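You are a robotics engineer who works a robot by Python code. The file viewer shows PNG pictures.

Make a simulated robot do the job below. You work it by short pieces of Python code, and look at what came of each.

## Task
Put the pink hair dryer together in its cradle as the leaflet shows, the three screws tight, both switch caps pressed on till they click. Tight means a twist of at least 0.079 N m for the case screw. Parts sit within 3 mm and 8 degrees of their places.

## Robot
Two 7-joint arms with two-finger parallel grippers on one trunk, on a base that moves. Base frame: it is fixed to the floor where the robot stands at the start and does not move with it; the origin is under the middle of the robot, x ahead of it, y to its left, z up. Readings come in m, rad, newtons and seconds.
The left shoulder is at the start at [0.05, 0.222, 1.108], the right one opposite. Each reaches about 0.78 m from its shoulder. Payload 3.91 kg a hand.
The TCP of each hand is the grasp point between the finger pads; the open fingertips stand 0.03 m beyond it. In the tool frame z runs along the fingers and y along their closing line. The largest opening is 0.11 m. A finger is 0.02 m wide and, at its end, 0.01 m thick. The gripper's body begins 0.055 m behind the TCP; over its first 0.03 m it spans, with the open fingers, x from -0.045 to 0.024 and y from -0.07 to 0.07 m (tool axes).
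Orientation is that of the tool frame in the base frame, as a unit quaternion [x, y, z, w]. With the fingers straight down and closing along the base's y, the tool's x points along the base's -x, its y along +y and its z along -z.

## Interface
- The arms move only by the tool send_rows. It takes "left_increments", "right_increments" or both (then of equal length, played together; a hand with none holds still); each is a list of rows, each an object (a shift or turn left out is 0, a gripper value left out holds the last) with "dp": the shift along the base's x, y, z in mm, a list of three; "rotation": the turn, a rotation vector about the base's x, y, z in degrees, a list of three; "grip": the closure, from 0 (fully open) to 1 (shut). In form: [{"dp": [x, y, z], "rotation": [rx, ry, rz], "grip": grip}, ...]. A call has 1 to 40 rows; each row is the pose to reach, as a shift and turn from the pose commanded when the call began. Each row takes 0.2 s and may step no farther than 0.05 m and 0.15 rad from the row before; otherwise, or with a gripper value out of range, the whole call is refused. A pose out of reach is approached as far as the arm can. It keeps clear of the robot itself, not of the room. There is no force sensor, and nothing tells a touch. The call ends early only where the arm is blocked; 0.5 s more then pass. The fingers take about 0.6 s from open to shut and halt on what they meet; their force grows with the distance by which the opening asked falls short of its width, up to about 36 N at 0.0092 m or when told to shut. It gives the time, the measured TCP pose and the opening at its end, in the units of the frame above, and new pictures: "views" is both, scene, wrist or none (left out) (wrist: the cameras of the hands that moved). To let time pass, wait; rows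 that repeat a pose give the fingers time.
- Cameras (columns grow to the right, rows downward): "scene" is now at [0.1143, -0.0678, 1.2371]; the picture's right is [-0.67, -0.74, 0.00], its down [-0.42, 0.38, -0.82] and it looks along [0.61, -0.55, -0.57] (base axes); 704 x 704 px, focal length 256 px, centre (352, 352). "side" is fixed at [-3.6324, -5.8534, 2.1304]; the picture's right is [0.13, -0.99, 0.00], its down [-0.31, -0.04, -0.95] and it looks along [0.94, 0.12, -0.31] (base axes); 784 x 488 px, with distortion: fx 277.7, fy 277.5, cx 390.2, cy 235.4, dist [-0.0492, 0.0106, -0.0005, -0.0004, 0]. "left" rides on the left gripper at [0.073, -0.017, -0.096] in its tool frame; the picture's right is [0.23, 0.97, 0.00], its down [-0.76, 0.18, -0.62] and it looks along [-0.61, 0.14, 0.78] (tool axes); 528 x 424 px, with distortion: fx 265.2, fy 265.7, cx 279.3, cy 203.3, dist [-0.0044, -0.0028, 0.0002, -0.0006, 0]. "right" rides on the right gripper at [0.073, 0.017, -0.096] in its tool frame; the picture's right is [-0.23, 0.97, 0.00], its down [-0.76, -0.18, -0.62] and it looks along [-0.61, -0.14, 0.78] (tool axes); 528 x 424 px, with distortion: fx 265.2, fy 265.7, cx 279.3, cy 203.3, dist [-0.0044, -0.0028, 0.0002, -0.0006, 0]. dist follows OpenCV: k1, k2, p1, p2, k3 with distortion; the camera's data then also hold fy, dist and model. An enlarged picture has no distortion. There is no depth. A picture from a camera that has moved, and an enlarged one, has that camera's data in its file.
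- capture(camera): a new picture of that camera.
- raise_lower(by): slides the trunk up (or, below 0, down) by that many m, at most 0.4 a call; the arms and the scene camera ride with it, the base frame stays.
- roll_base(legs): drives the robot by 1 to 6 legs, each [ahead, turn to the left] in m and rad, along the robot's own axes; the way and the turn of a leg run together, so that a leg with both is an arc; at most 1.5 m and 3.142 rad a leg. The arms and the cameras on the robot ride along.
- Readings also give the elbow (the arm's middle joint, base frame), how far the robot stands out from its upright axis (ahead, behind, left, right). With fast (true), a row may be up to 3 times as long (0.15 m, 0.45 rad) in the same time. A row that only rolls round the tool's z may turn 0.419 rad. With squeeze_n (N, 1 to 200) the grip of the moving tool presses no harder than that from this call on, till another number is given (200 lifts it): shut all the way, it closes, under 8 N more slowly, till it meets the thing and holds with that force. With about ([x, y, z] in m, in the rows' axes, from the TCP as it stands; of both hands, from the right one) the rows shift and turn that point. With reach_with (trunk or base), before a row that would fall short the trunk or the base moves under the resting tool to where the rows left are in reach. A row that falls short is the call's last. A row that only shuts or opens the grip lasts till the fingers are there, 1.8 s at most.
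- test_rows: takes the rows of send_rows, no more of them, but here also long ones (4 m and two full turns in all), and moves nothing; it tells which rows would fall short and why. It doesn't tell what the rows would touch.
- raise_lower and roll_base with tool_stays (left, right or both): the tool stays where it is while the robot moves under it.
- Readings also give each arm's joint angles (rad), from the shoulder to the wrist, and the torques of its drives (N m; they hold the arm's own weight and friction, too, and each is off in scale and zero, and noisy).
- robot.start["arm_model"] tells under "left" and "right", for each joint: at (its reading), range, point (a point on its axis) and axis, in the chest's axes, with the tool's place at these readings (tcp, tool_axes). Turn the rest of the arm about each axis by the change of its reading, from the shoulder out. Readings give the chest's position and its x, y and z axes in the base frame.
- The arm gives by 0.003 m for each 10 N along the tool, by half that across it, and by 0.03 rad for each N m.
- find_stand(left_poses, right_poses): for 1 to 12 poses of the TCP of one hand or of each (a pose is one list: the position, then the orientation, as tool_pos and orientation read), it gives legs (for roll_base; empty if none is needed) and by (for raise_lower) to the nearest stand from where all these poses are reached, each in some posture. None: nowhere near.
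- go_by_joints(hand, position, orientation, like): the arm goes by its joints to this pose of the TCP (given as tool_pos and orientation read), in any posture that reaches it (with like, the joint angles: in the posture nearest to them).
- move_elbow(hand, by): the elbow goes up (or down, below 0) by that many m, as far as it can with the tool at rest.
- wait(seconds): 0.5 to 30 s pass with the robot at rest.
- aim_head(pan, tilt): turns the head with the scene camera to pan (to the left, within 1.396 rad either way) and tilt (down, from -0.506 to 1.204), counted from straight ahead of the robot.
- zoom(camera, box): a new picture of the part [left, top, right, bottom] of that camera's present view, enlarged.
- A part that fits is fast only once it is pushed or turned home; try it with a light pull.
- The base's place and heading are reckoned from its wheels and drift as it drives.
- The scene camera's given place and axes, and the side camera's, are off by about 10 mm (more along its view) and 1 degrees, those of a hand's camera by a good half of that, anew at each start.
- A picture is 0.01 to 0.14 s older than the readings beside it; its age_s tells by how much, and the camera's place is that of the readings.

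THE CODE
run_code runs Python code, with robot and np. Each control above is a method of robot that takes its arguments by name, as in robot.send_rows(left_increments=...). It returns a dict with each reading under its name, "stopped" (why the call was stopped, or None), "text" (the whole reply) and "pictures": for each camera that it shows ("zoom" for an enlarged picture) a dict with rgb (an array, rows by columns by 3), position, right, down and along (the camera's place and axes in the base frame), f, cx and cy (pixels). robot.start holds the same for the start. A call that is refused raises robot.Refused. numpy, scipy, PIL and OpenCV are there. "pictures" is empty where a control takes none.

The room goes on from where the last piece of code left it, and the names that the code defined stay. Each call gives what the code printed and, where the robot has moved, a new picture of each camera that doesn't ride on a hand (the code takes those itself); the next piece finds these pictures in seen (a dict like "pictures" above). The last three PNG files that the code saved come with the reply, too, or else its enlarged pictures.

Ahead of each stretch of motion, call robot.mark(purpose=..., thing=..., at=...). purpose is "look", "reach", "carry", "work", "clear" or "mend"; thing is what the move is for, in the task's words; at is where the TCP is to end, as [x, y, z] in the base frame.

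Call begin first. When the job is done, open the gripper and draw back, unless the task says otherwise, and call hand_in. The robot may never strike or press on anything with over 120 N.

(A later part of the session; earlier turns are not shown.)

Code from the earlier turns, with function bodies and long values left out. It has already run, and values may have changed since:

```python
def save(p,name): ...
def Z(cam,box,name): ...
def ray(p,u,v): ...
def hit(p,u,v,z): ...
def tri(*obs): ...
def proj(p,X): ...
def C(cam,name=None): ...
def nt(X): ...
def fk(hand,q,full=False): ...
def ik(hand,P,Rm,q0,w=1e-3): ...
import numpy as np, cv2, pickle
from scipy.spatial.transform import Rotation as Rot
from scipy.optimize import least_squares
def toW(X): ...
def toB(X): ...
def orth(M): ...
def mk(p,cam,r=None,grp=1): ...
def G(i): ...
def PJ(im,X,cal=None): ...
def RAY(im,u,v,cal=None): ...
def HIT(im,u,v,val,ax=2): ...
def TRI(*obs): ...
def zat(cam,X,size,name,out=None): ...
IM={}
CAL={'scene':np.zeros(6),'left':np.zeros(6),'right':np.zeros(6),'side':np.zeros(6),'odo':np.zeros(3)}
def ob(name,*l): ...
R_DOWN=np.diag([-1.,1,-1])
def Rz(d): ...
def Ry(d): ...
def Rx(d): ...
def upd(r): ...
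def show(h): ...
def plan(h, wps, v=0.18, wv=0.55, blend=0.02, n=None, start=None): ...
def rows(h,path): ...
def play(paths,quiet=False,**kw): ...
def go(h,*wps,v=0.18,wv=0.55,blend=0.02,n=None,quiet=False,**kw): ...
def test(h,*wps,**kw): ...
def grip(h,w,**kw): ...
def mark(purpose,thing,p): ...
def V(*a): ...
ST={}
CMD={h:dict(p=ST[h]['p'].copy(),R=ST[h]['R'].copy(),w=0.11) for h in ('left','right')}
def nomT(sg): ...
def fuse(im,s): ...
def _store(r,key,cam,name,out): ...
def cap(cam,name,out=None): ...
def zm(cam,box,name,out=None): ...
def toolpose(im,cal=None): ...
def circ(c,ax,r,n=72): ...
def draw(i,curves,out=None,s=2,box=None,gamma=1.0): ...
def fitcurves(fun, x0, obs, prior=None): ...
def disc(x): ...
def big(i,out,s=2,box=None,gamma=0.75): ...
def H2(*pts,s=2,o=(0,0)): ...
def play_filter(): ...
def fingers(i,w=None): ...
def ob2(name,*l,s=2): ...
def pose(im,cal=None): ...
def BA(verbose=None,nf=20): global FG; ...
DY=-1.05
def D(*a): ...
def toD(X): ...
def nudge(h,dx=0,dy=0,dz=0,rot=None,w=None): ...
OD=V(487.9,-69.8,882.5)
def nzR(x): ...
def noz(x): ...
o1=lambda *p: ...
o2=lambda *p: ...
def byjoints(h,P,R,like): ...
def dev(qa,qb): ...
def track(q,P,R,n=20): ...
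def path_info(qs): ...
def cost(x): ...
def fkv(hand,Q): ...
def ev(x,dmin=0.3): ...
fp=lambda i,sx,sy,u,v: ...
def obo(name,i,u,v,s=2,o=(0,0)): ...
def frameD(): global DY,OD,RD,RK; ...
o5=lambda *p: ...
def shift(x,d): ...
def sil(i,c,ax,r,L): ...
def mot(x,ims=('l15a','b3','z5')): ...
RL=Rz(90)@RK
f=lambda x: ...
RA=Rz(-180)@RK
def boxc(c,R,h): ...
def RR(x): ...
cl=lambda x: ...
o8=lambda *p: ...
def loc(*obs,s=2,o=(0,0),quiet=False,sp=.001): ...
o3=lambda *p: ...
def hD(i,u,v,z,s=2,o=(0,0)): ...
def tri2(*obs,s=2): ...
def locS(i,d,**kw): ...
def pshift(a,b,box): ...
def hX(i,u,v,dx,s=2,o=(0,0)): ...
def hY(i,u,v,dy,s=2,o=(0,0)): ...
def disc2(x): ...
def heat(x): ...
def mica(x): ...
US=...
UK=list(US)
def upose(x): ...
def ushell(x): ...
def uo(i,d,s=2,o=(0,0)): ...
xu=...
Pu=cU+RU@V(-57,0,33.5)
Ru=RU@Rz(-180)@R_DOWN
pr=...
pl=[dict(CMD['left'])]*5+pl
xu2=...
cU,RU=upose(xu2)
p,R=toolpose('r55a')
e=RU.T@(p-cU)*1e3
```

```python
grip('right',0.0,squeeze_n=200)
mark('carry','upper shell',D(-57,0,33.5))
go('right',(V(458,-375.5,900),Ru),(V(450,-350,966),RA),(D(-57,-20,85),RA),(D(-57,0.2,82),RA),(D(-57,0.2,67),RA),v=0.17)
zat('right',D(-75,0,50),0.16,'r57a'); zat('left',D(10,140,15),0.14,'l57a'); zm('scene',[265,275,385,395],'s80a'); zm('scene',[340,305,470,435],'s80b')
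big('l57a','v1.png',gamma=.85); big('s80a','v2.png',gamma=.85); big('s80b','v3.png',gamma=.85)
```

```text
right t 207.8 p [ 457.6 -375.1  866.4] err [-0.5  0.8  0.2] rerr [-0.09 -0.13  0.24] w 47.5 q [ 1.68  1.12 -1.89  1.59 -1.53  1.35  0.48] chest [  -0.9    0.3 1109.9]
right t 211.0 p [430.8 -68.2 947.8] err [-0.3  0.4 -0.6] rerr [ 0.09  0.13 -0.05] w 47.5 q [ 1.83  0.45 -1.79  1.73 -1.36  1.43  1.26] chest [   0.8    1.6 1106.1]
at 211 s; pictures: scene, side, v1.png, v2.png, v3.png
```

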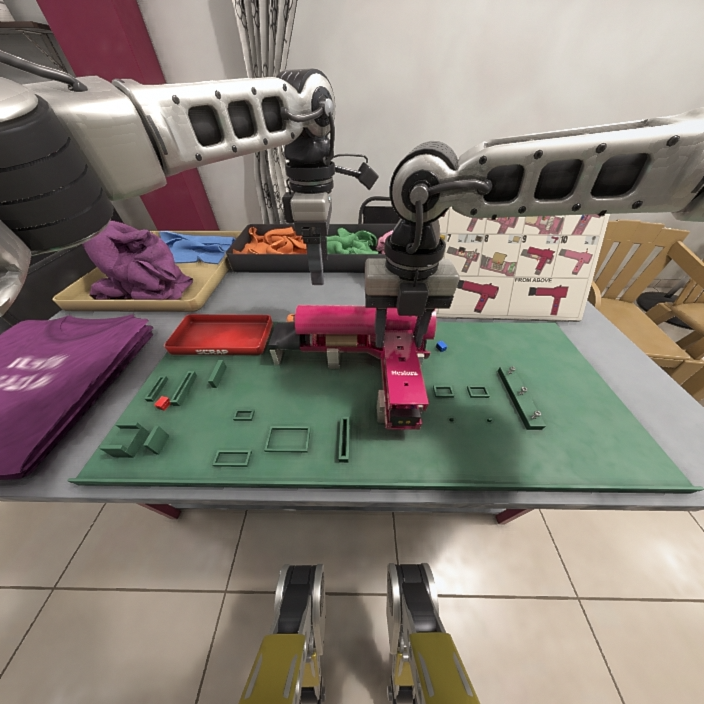

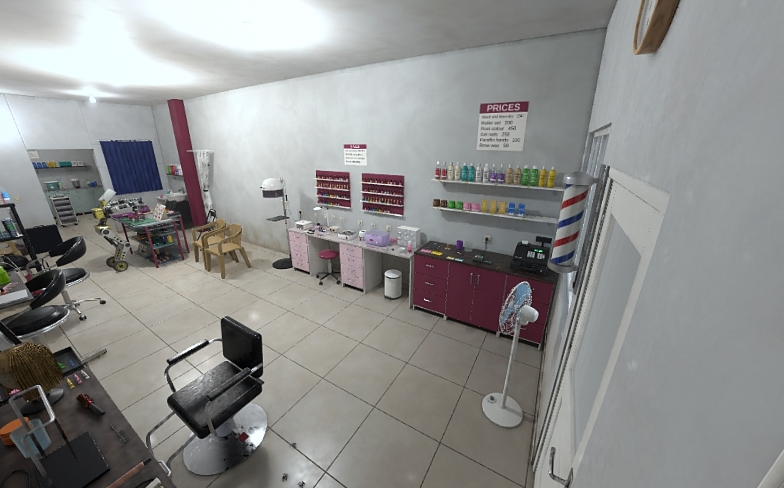

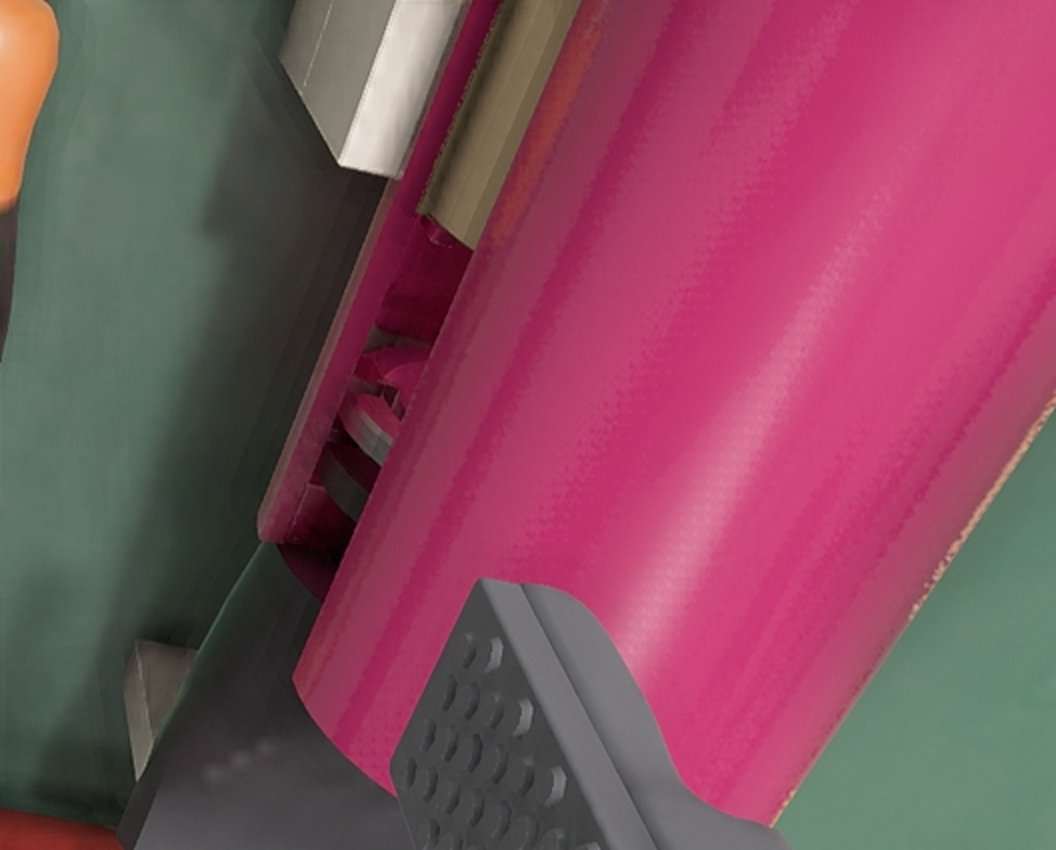

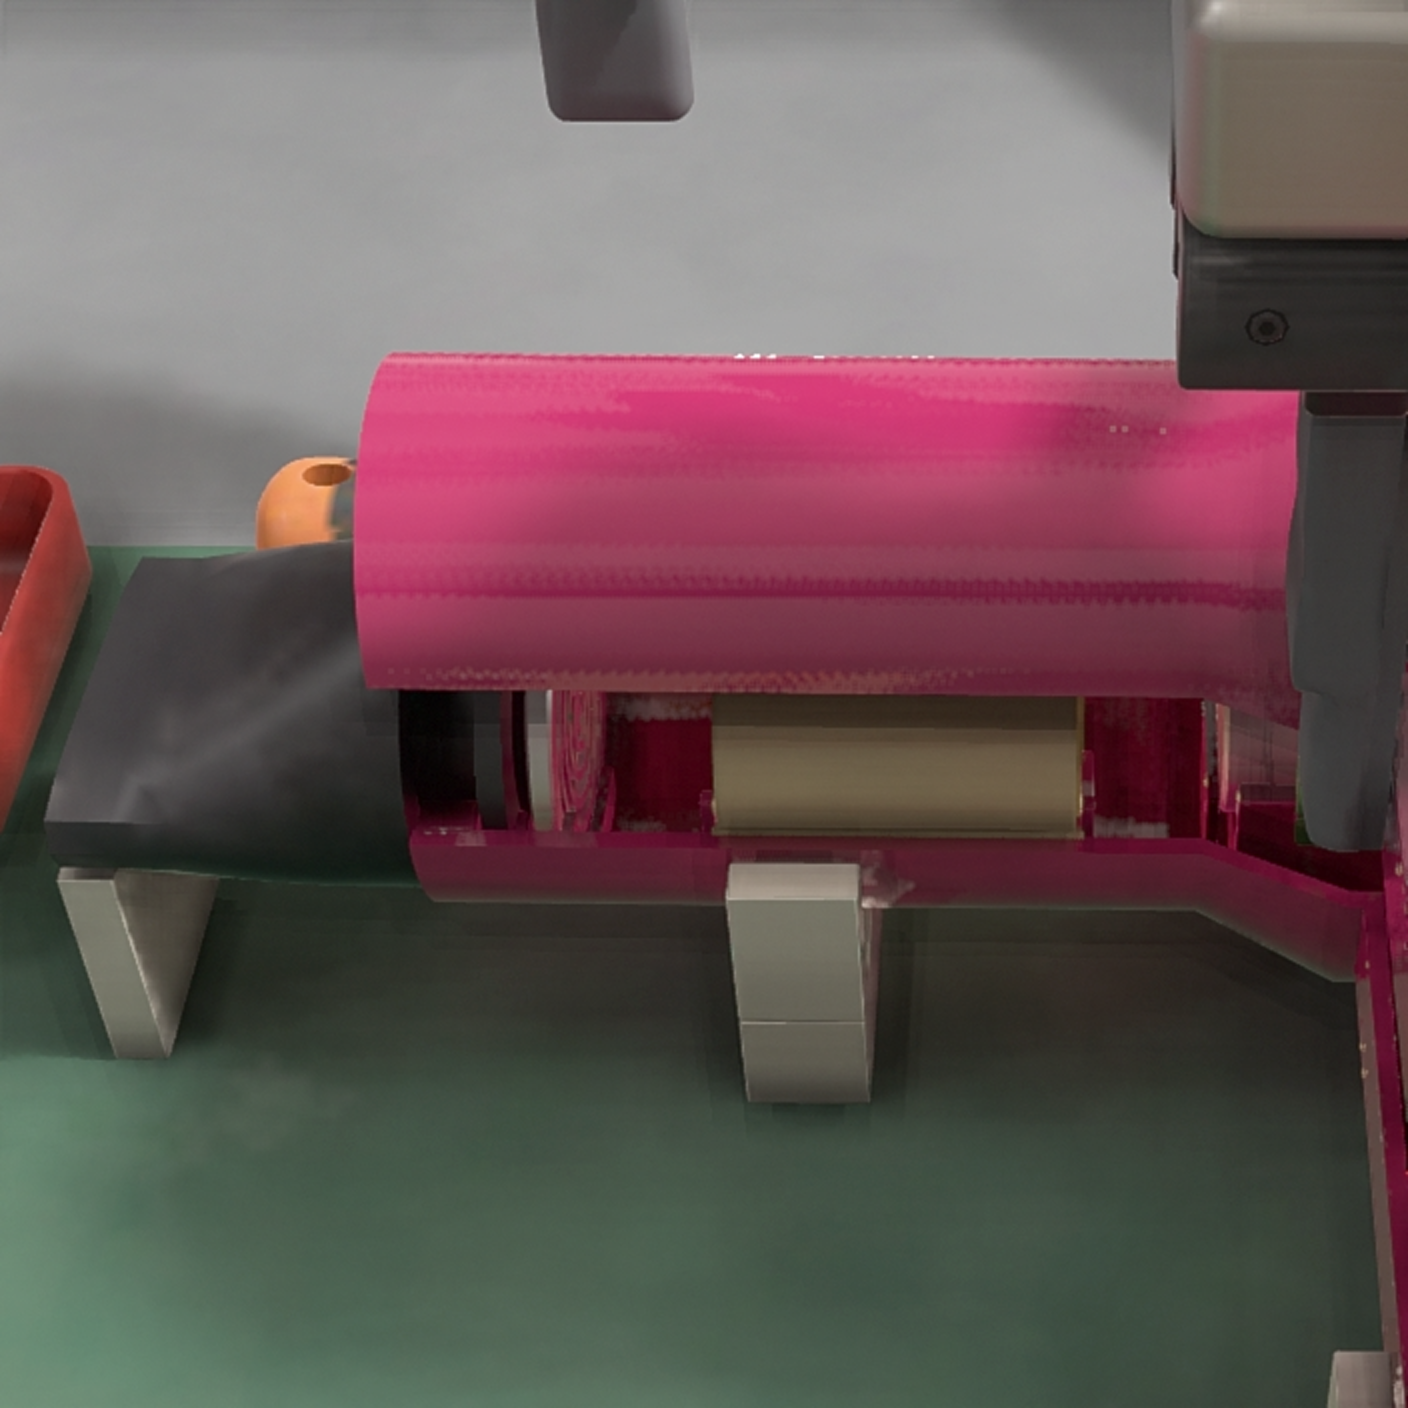

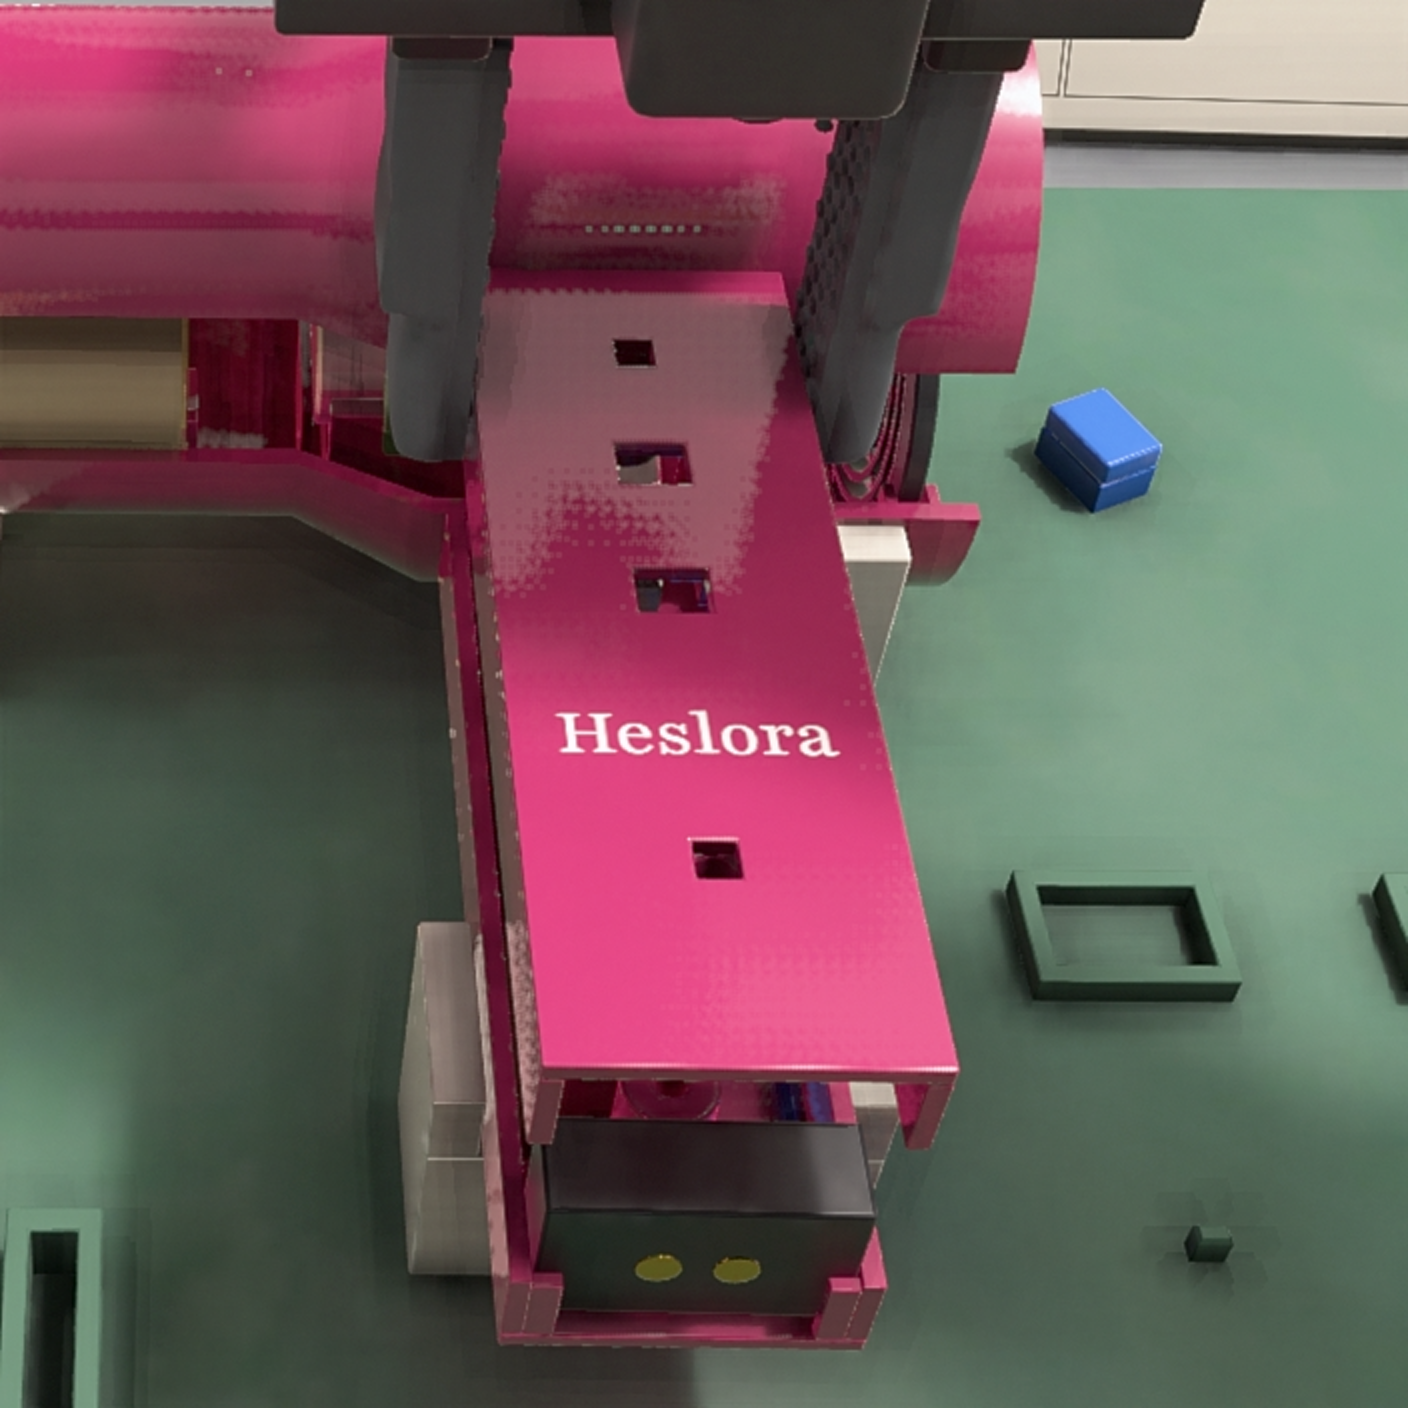

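```python
US.update(kn=(-30,48,0),mo_fl=(27.1,121.2,0),eli=(-178,21.1,0),eri=(-178,-21.1,0),rni=(-38,-61.8,0))
UK=list(US); NU=len(UK)
def joint(lo,up,x0u,x0l=None,pri=(5,5,5,2,1,1),verbose=True):
    # lo/up: list of (image,curve,points); camera stops get a small free shift
    stops=sorted({IM[i]['stop'] for i,_,_ in lo+up}); x0l=np.r_[OD*1e3,DY] if x0l is None else x0l
    def resid(cs,obs,cal):
        res=[]
        for i,k,pts in obs:
            uv=PJ(i,np.atleast_2d(cs[k]),cal)
            for p in np.array(pts,float):
                if len(uv)==1: res+=list(uv[0]-p); continue
                a=uv[:-1];d=uv[1:]-a;t=np.clip(((p-a)*d).sum(1)/np.maximum((d*d).sum(1),1e-9),0,1);e=a+t[:,None]*d-p;j=np.argmin((e*e).sum(1))
                res.append(np.linalg.norm(e[j])*np.sign(d[j,0]*e[j,1]-d[j,1]*e[j,0]))
        return res
    def f(x):
        cal=dict(CAL); cal['adj']={s:np.r_[0,0,0,x[10+3*k:13+3*k]/1e3] for k,s in enumerate(stops)}
        r=resid(ushell(np.r_[x[:4],0,0]),lo,cal)+resid(ushell(x[4:10]),up,cal)
        return np.r_[np.array(r)/0.7,(x[:4]-x0l)/[2,2,.2,1],(x[4:10]-x0u)/np.array(pri),x[10:]/0.8]
    s=least_squares(f,np.r_[x0l,x0u,np.zeros(3*len(stops))],loss='soft_l1',f_scale=2); x=s.x
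    cl_,Rl=upose(np.r_[x[:4],0,0]); cu,Ru_=upose(x[4:10]); rel=Rl.T@(cu-cl_)*1e3; rv=np.degrees(Rot.from_matrix(Rl.T@Ru_).as_rotvec())
    if verbose:
        print('res',s.fun[:-(10+3*len(stops))].round(1)); print('lower',x[:4].round(2),'cams',x[10:].round(2)); print('rel',rel.round(2),'rot',rv.round(2))
        C=np.linalg.inv(s.jac.T@s.jac); print('sd',np.sqrt(np.diag(C))[4:10].round(2))
        for k,P in dict(front=(0,169,0),rear=(0,-62,0),end=(-178,0,0),grip=(-57,0,0)).items(): print(k,(Rl.T@(cu+Ru_@V(*P)-cl_)*1e3-P).round(2))
    return x,rel,rv
lo=uo('s80a',dict(fn=(410,843),kn=(1197,853)))+uo('s80b',dict(rn=(979,520),rni=(976,505),elb=(508,1286),erb=(886,1290),eli=(531,1286),eri=(862,1290)))+uo('l57a',dict(ff=(262,539),mo_fl=(418,212)))
up=uo('s80a',dict(fn=(367,688),kn=(1205,697)))+[('s80a',NU,H2((380,360),(358,480),(356,580)))]+uo('s80b',dict(h1=(634,352),h2=(653,464),h3=(674,591),h4=(716,859),el=(543,1067),er=(958,1070),elb=(528,1143),erb=(931,1147),rr=(779,273),rn=(1016,373)))+[('s80b',NU+1,H2((1042,150),(1036,250)))]+uo('l57a',dict(ff=(292,682)))+[('l57a',NU,H2((330,738),(390,793))),('l57a',NU+3,H2((400,420),(500,185)))]
x,rel,rv=joint(lo,up,np.r_[D(0,0,33)*1e3,DY,0,0])
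```

```text
res [-1.6  0.8  2.7  0.4 -0.3 -0.5 -0.7  0.7 -0.3 -1.3 -0.1  0.5 -0.4 -1.1  0.7  0.2 -0.8  3.7  1.2 -3.7  0.3 -1.1 -2.5 -2.2 -3.4  1.1  0.6  0.5  2.5 -0.3  1.1
 -0.7  0.4  0.5  0.3 -0.8 -0.4  1.6  1.3  0.1 -1.3  0.7 -0.3  1.5  0.8 -1.2 -2.4  0.6 -0.5 -1.  -3.   1.9  0.2  0.7  1.1]
lower [486.88 -69.74 881.34  -1.72] cams [ 0.18 -1.66  2.54  0.02  1.45 -0.4 ]
rel [ 1.09  1.23 31.51] rot [0.05 0.32 0.24]
sd [0.59 0.86 0.34 0.05 0.1  0.13]
front [ 0.39  1.23 31.67]
rear [ 1.35  1.23 31.45]
end [ 1.09  0.49 32.52]
grip [ 1.09  0.99 31.83]
at 211 s; pictures: none, as the robot has not moved
```

```python
def ushell(x,g=(0,0,0,0)):
    c,R=upose(x); T=lambda P:c+np.asarray(P,float)@R.T/1e3
    yF,yR,yK,xE=169.2+g[0],-61.8+g[1],48+g[2],-178+g[3]
    def m(P):
        P=np.array(P,float); 
        if P[1]==169.2:P[1]=yF
        elif P[1]==-61.8:P[1]=yR
        elif P[1]==48:P[1]=yK
        if P[0]==-178:P[0]=xE
        return P
    t=np.radians(np.linspace(0,180,61))
    arc=lambda r,y:T(np.stack([r*np.cos(t),y+0*t,r*np.sin(t)],1))
    return [T(m(US[k])) for k in UK]+[arc(30,yF),arc(41,yR),T([m(p) for p in [(-30,169.2,0),(-30,48,0),(-41,24,0),(-178,24,0),(-178,24,16),(-37.7,24,16),(-37.7,-24,16),(-178,-24,16),(-178,-24,0),(-41,-24,0),(-41,-61.8,0)]]),T([m(p) for p in [(30,169.2,0),(30,48,0),(41,24,0),(41,-61.8,0)]])]
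def resid(cs,obs,cal):
    res=[]
    for i,k,pts in obs:
        uv=PJ(i,np.atleast_2d(cs[k]),cal)
        for p in np.array(pts,float):
            if len(uv)==1: res+=list(uv[0]-p); continue
            a=uv[:-1];d=uv[1:]-a;t=np.clip(((p-a)*d).sum(1)/np.maximum((d*d).sum(1),1e-9),0,1);e=a+t[:,None]*d-p;j=np.argmin((e*e).sum(1))
            res.append(np.linalg.norm(e[j])*np.sign(d[j,0]*e[j,1]-d[j,1]*e[j,0]))
    return res
def joint(lo,up,x0u,x0l=None,pri=(5,5,5,2,1,1)):
    stops=sorted({IM[i]['stop'] for i,_,_ in lo+up}); x0l=np.r_[OD*1e3,DY] if x0l is None else x0l
    def f(x):
        cal=dict(CAL); cal['adj']={s:np.r_[0,0,0,x[14+3*k:17+3*k]/1e3] for k,s in enumerate(stops)}
        r=resid(ushell(np.r_[x[:4],0,0],x[10:14]),lo,cal)+resid(ushell(x[4:10],x[10:14]),up,cal)
        return np.r_[np.array(r)/0.7,(x[:4]-x0l)/[2,2,.2,1],(x[4:10]-x0u)/np.array(pri),x[10:14]/1.5,x[14:]/0.8]
    s=least_squares(f,np.r_[x0l,x0u,np.zeros(4+3*len(stops))],loss='soft_l1',f_scale=2); x=s.x
    cl_,Rl=upose(np.r_[x[:4],0,0]); cu,Ru_=upose(x[4:10]); rel=Rl.T@(cu-cl_)*1e3; rv=np.degrees(Rot.from_matrix(Rl.T@Ru_).as_rotvec())
    print('res',s.fun[:-(14+3*len(stops))].round(1)); print('lower',x[:4].round(2),'geom',x[10:14].round(2),'cams',stops,x[14:].round(2)); print('rel',rel.round(2),'rot',rv.round(2))
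    for k,P in dict(front=(0,169,0),rear=(0,-62,0),end=(-178,0,0),grip=(-57,0,0)).items(): print(k,(Rl.T@(cu+Ru_@V(*P)-cl_)*1e3-P).round(2))
    return x,rel,rv
x,rel,rv=joint(lo,up,np.r_[D(0,0,33)*1e3,DY,0,0])
print(toD(ST['right']['p']))
cal0=dict(CAL)
big('r57a','v1.png',gamma=.9)
big('l57a','v2.png',s=5,box=[100,200,240,380],gamma=.7)
```

```text
res [-0.9  1.8  2.7  0.4  0.2 -1.4 -0.2 -0.2 -0.6 -0.6 -0.1  0.6 -0.8 -0.4  0.7  0.4 -0.3  2.6 -0.  -2.   0.9 -1.8 -2.5 -2.5 -3.1  0.4 -0.2 -1.   2.3 -1.5  0.9
 -1.5  0.2  0.4  0.3 -0.4 -0.3  2.1  1.3  0.1 -1.1  0.9 -0.2 -0.2  0.6 -1.  -2.3  0.1 -1.  -0.1 -2.3  1.6  0.   1.   0.7]
lower [487.16 -69.53 881.39  -1.57] geom [-0.91 -0.47 -0.49  0.02] cams ['left_120', 'scene_120'] [-0.48 -1.26  1.07  0.65  1.04 -0.86]
rel [ 1.16  1.21 31.29] rot [0.26 0.37 0.25]
front [ 0.42  1.2  32.05]
rear [ 1.43  1.21 31.02]
end [ 1.16  0.42 32.43]
grip [ 1.16  0.95 31.66]
[-57.3031   0.5928  66.4023]
at 211 s; pictures: v1.png, v2.png
```

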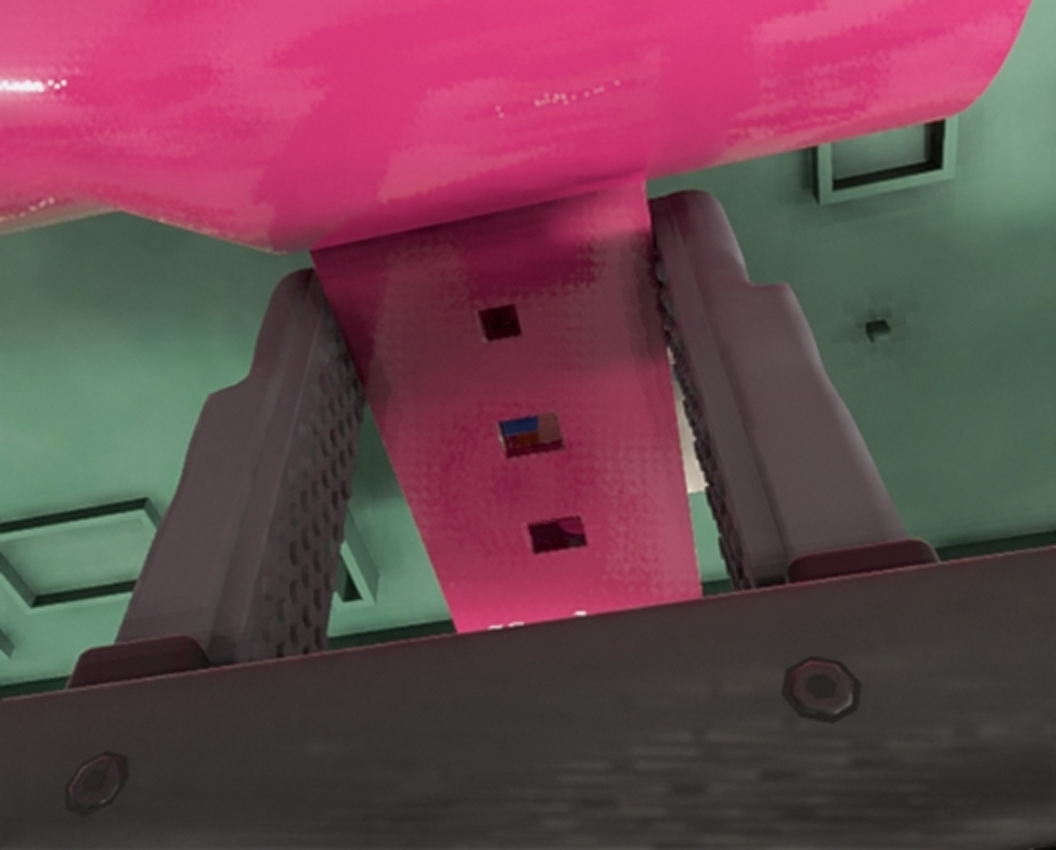

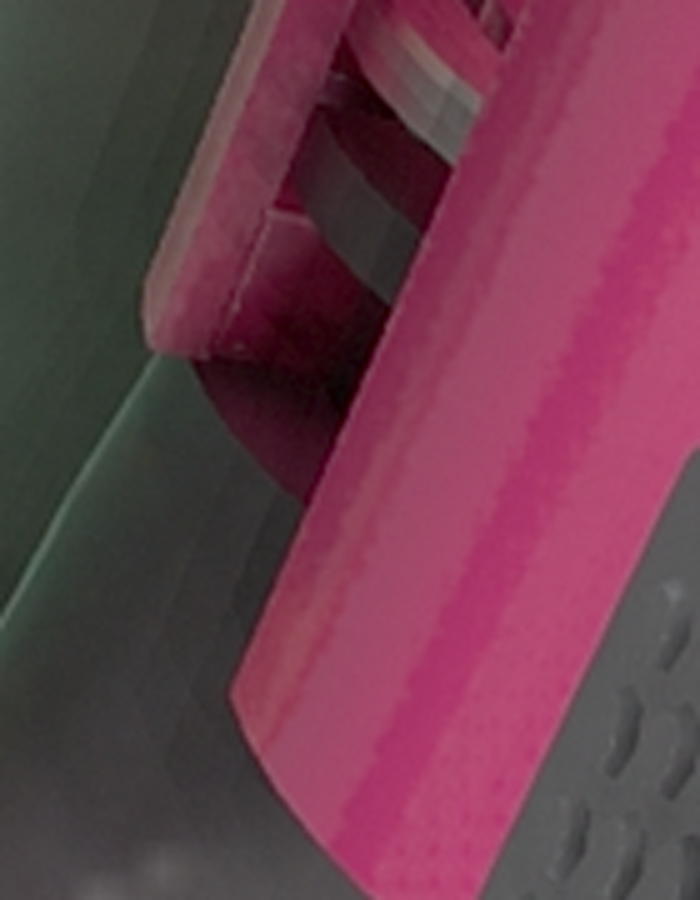

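```python
go('right',nudge('right',dx=-1.1,dy=-0.9,dz=-8.5,rot=[-0.1,-0.33,-0.27]),v=0.012)
def shots(n):
    zat('left',D(15,150,10),0.11,'l%da'%n); zm('scene',[270,295,387,412],'s%da'%n); zm('scene',[340,312,465,437],'s%db'%n)
    big('l%da'%n,'v1.png',gamma=.7); big('s%da'%n,'v2.png',s=3,box=[100,100,560,340],gamma=.7); big('s%db'%n,'v3.png',gamma=.75)
shots(81)
```

```text
right t 212.3 p [429.6 -68.7 940.2] err [-0.4  0.8  0.3] rerr [ 0.07 -0.14  0.33] w 47.5 q [ 1.82  0.45 -1.8   1.74 -1.38  1.42  1.27] chest [   0.8    1.6 1106.1]
at 212 s; pictures: scene, side, v1.png, v2.png, v3.png
```

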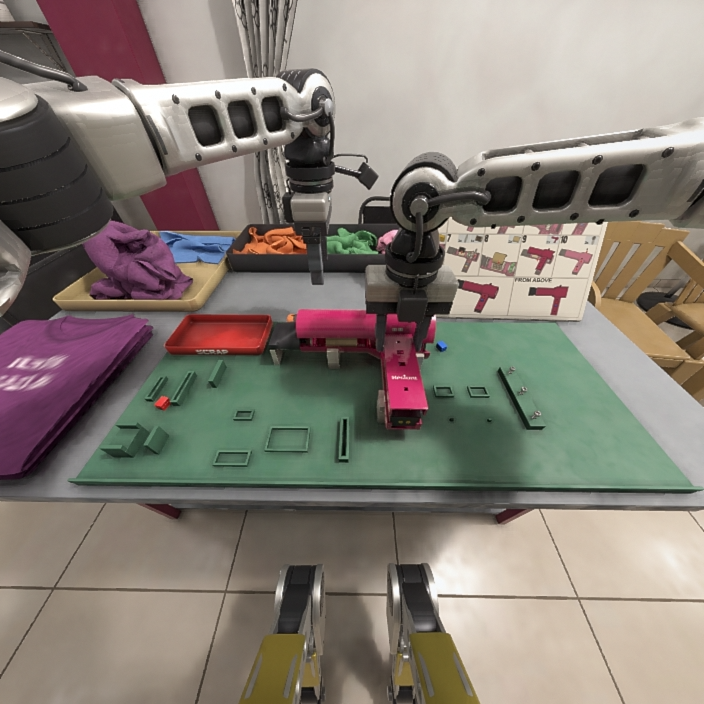

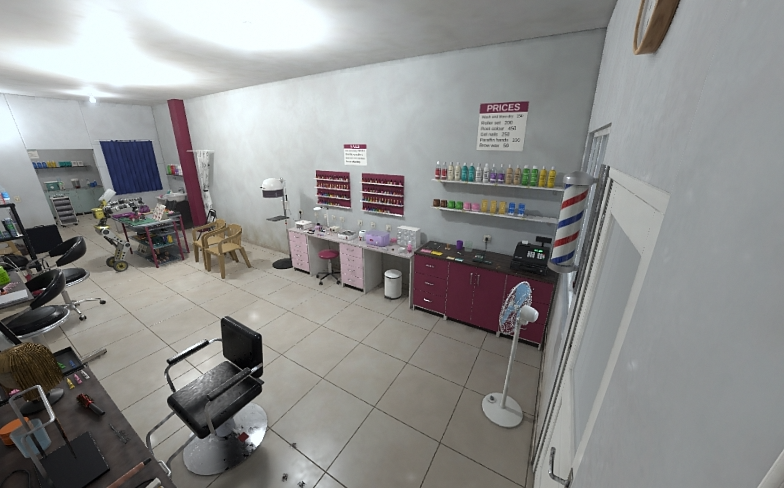

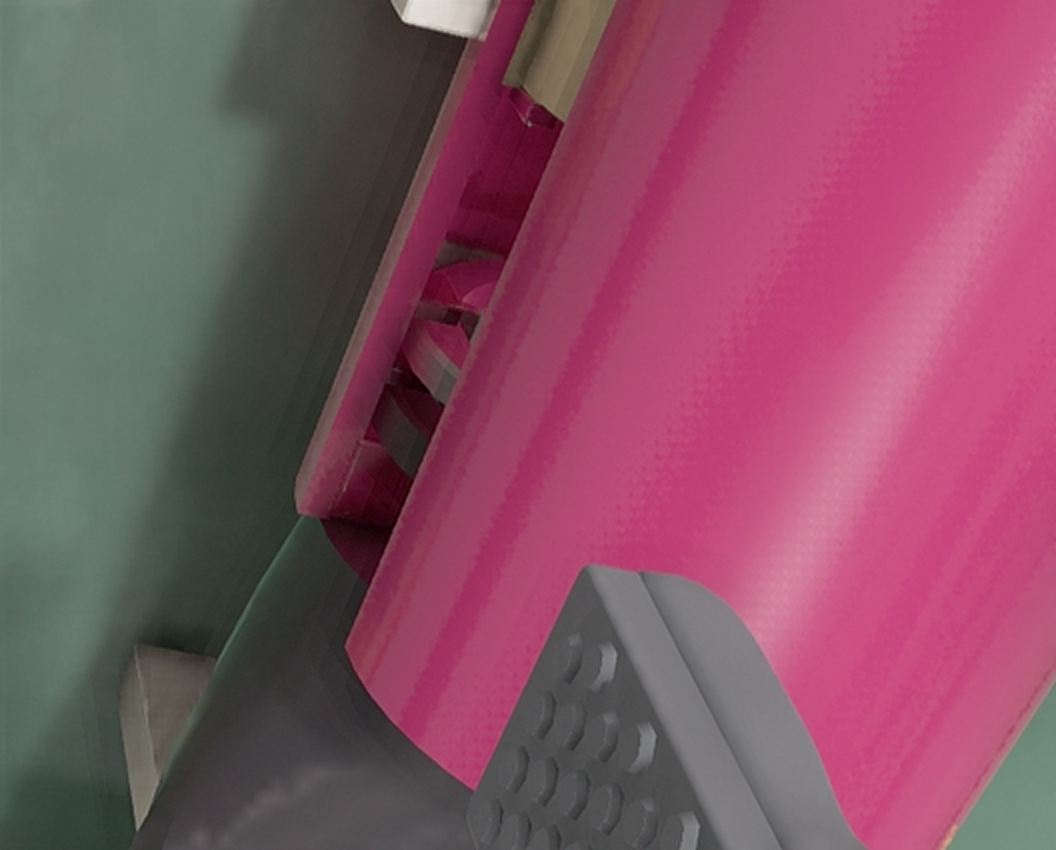

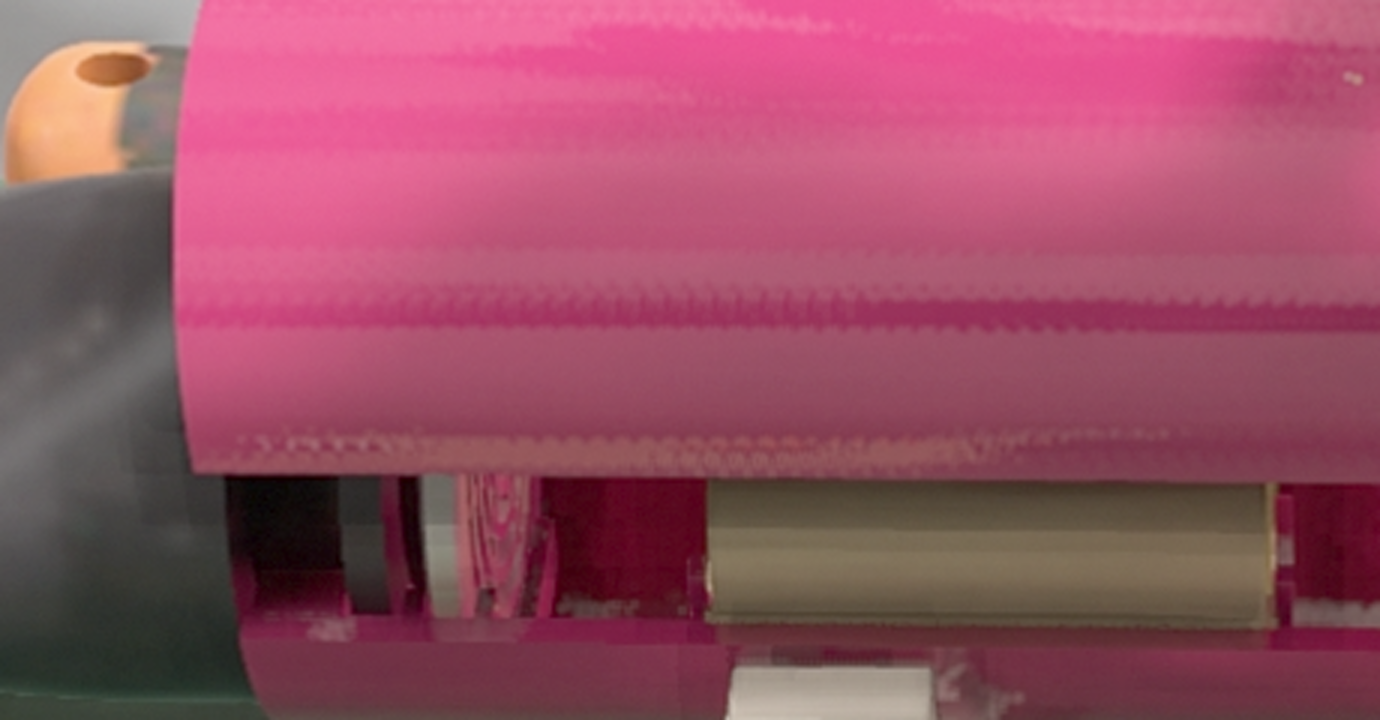

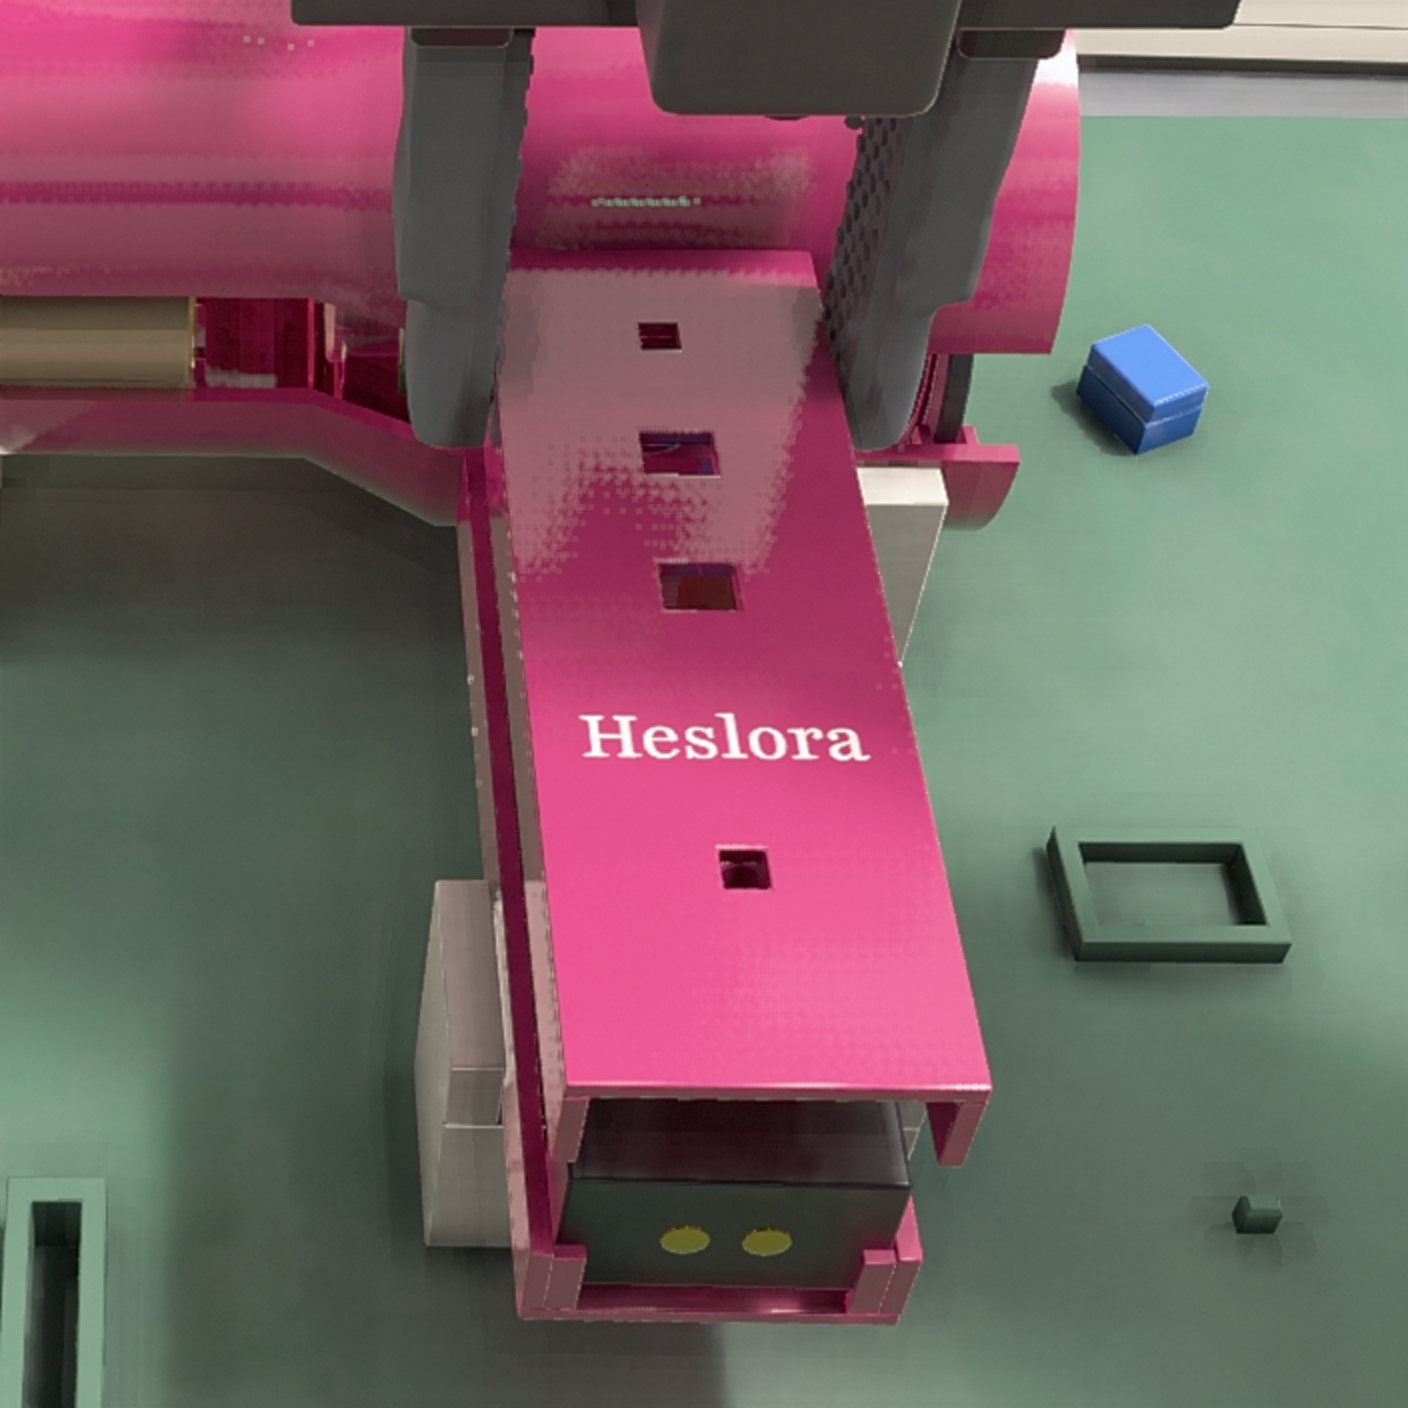

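```python
oo=(100,100)
lo=uo('s81a',dict(fn=(238,637)),3,oo)+uo('s81b',dict(rn=(1019,461),rni=(1016,446),elb=(530,1258),erb=(923,1263),eli=(553,1258),eri=(899,1263),kn=(305,401)))+uo('l81a',dict(ff=(300,513),mo_fl=(503,84)))
up=uo('s81a',dict(fn=(193,471)),3,oo)+[('s81a',NU,o3((198,10),(178,130),(173,260),(180,380)))]+uo('s81b',dict(h1=(660,336),h2=(679,453),h3=(700,587),h4=(745,867),el=(566,1085),er=(991,1088),elb=(551,1161),erb=(962,1165),rr=(810,253),rn=(1051,353),kn=(313,298)))+[('s81b',NU+1,H2((1079,130),(1072,230)))]+uo('l81a',dict(ff=(345,649)))+[('l81a',NU,H2((390,717),(465,786))),('l81a',NU+3,H2((460,368),(565,118)))]
x,rel,rv=joint(lo,up,np.r_[D(0,0,24)*1e3,DY,0,0])
```

```text
res [ 0.   1.  -0.  -1.3 -0.6 -0.5 -0.9 -0.2  0.2  0.4 -0.3  0.   0.3  0.2  1.7  0.7 -0.6  3.3  0.3 -2.   0.3 -1.1 -0.9 -0.4 -0.4 -0.1 -1.4  2.3 -1.5  1.4 -1.1
  0.2 -0.5  0.9 -0.5 -0.3  2.9  1.  -0.1 -1.2  2.8 -0.6 -1.   0.3 -0.2 -1.7 -1.6 -2.5  0.3 -1.3 -0.3 -1.3  1.7 -0.6  0.8  0.6]
lower [486.52 -69.48 881.39  -1.56] geom [-0.89 -0.28 -0.28  0.09] cams ['left_121', 'scene_121'] [-0.05 -1.37  1.56  0.35  1.15 -1.41]
rel [-0.48  0.54 23.5 ] rot [0.15 0.18 0.27]
front [-1.26  0.54 23.94]
rear [-0.19  0.55 23.34]
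end [-0.48 -0.28 24.05]
grip [-0.48  0.28 23.68]
at 212 s; pictures: none, as the robot has not moved
```

```python
go('right',nudge('right',dx=0.4,dy=-0.3,dz=-2,rot=[-0.05,-0.1,-0.35]),nudge('right',dx=0.4,dy=-0.3,dz=-8.5,rot=[-0.05,-0.1,-0.35]),v=0.01,wv=0.03,blend=0.001); print(ST['right']['tq'])
shots(82)
```

```text
right t 213.9 p [429.7 -70.9 931.6] err [-0.7 -1.2  0.2] rerr [0.1  0.07 0.12] w 47.5 q [ 1.8   0.45 -1.81  1.74 -1.4   1.4   1.28] chest [   0.8    1.6 1106.1]
[13.24 -0.01  5.77 -1.18  0.   -0.1   0.  ]
at 214 s; pictures: scene, side, v1.png, v2.png, v3.png
```

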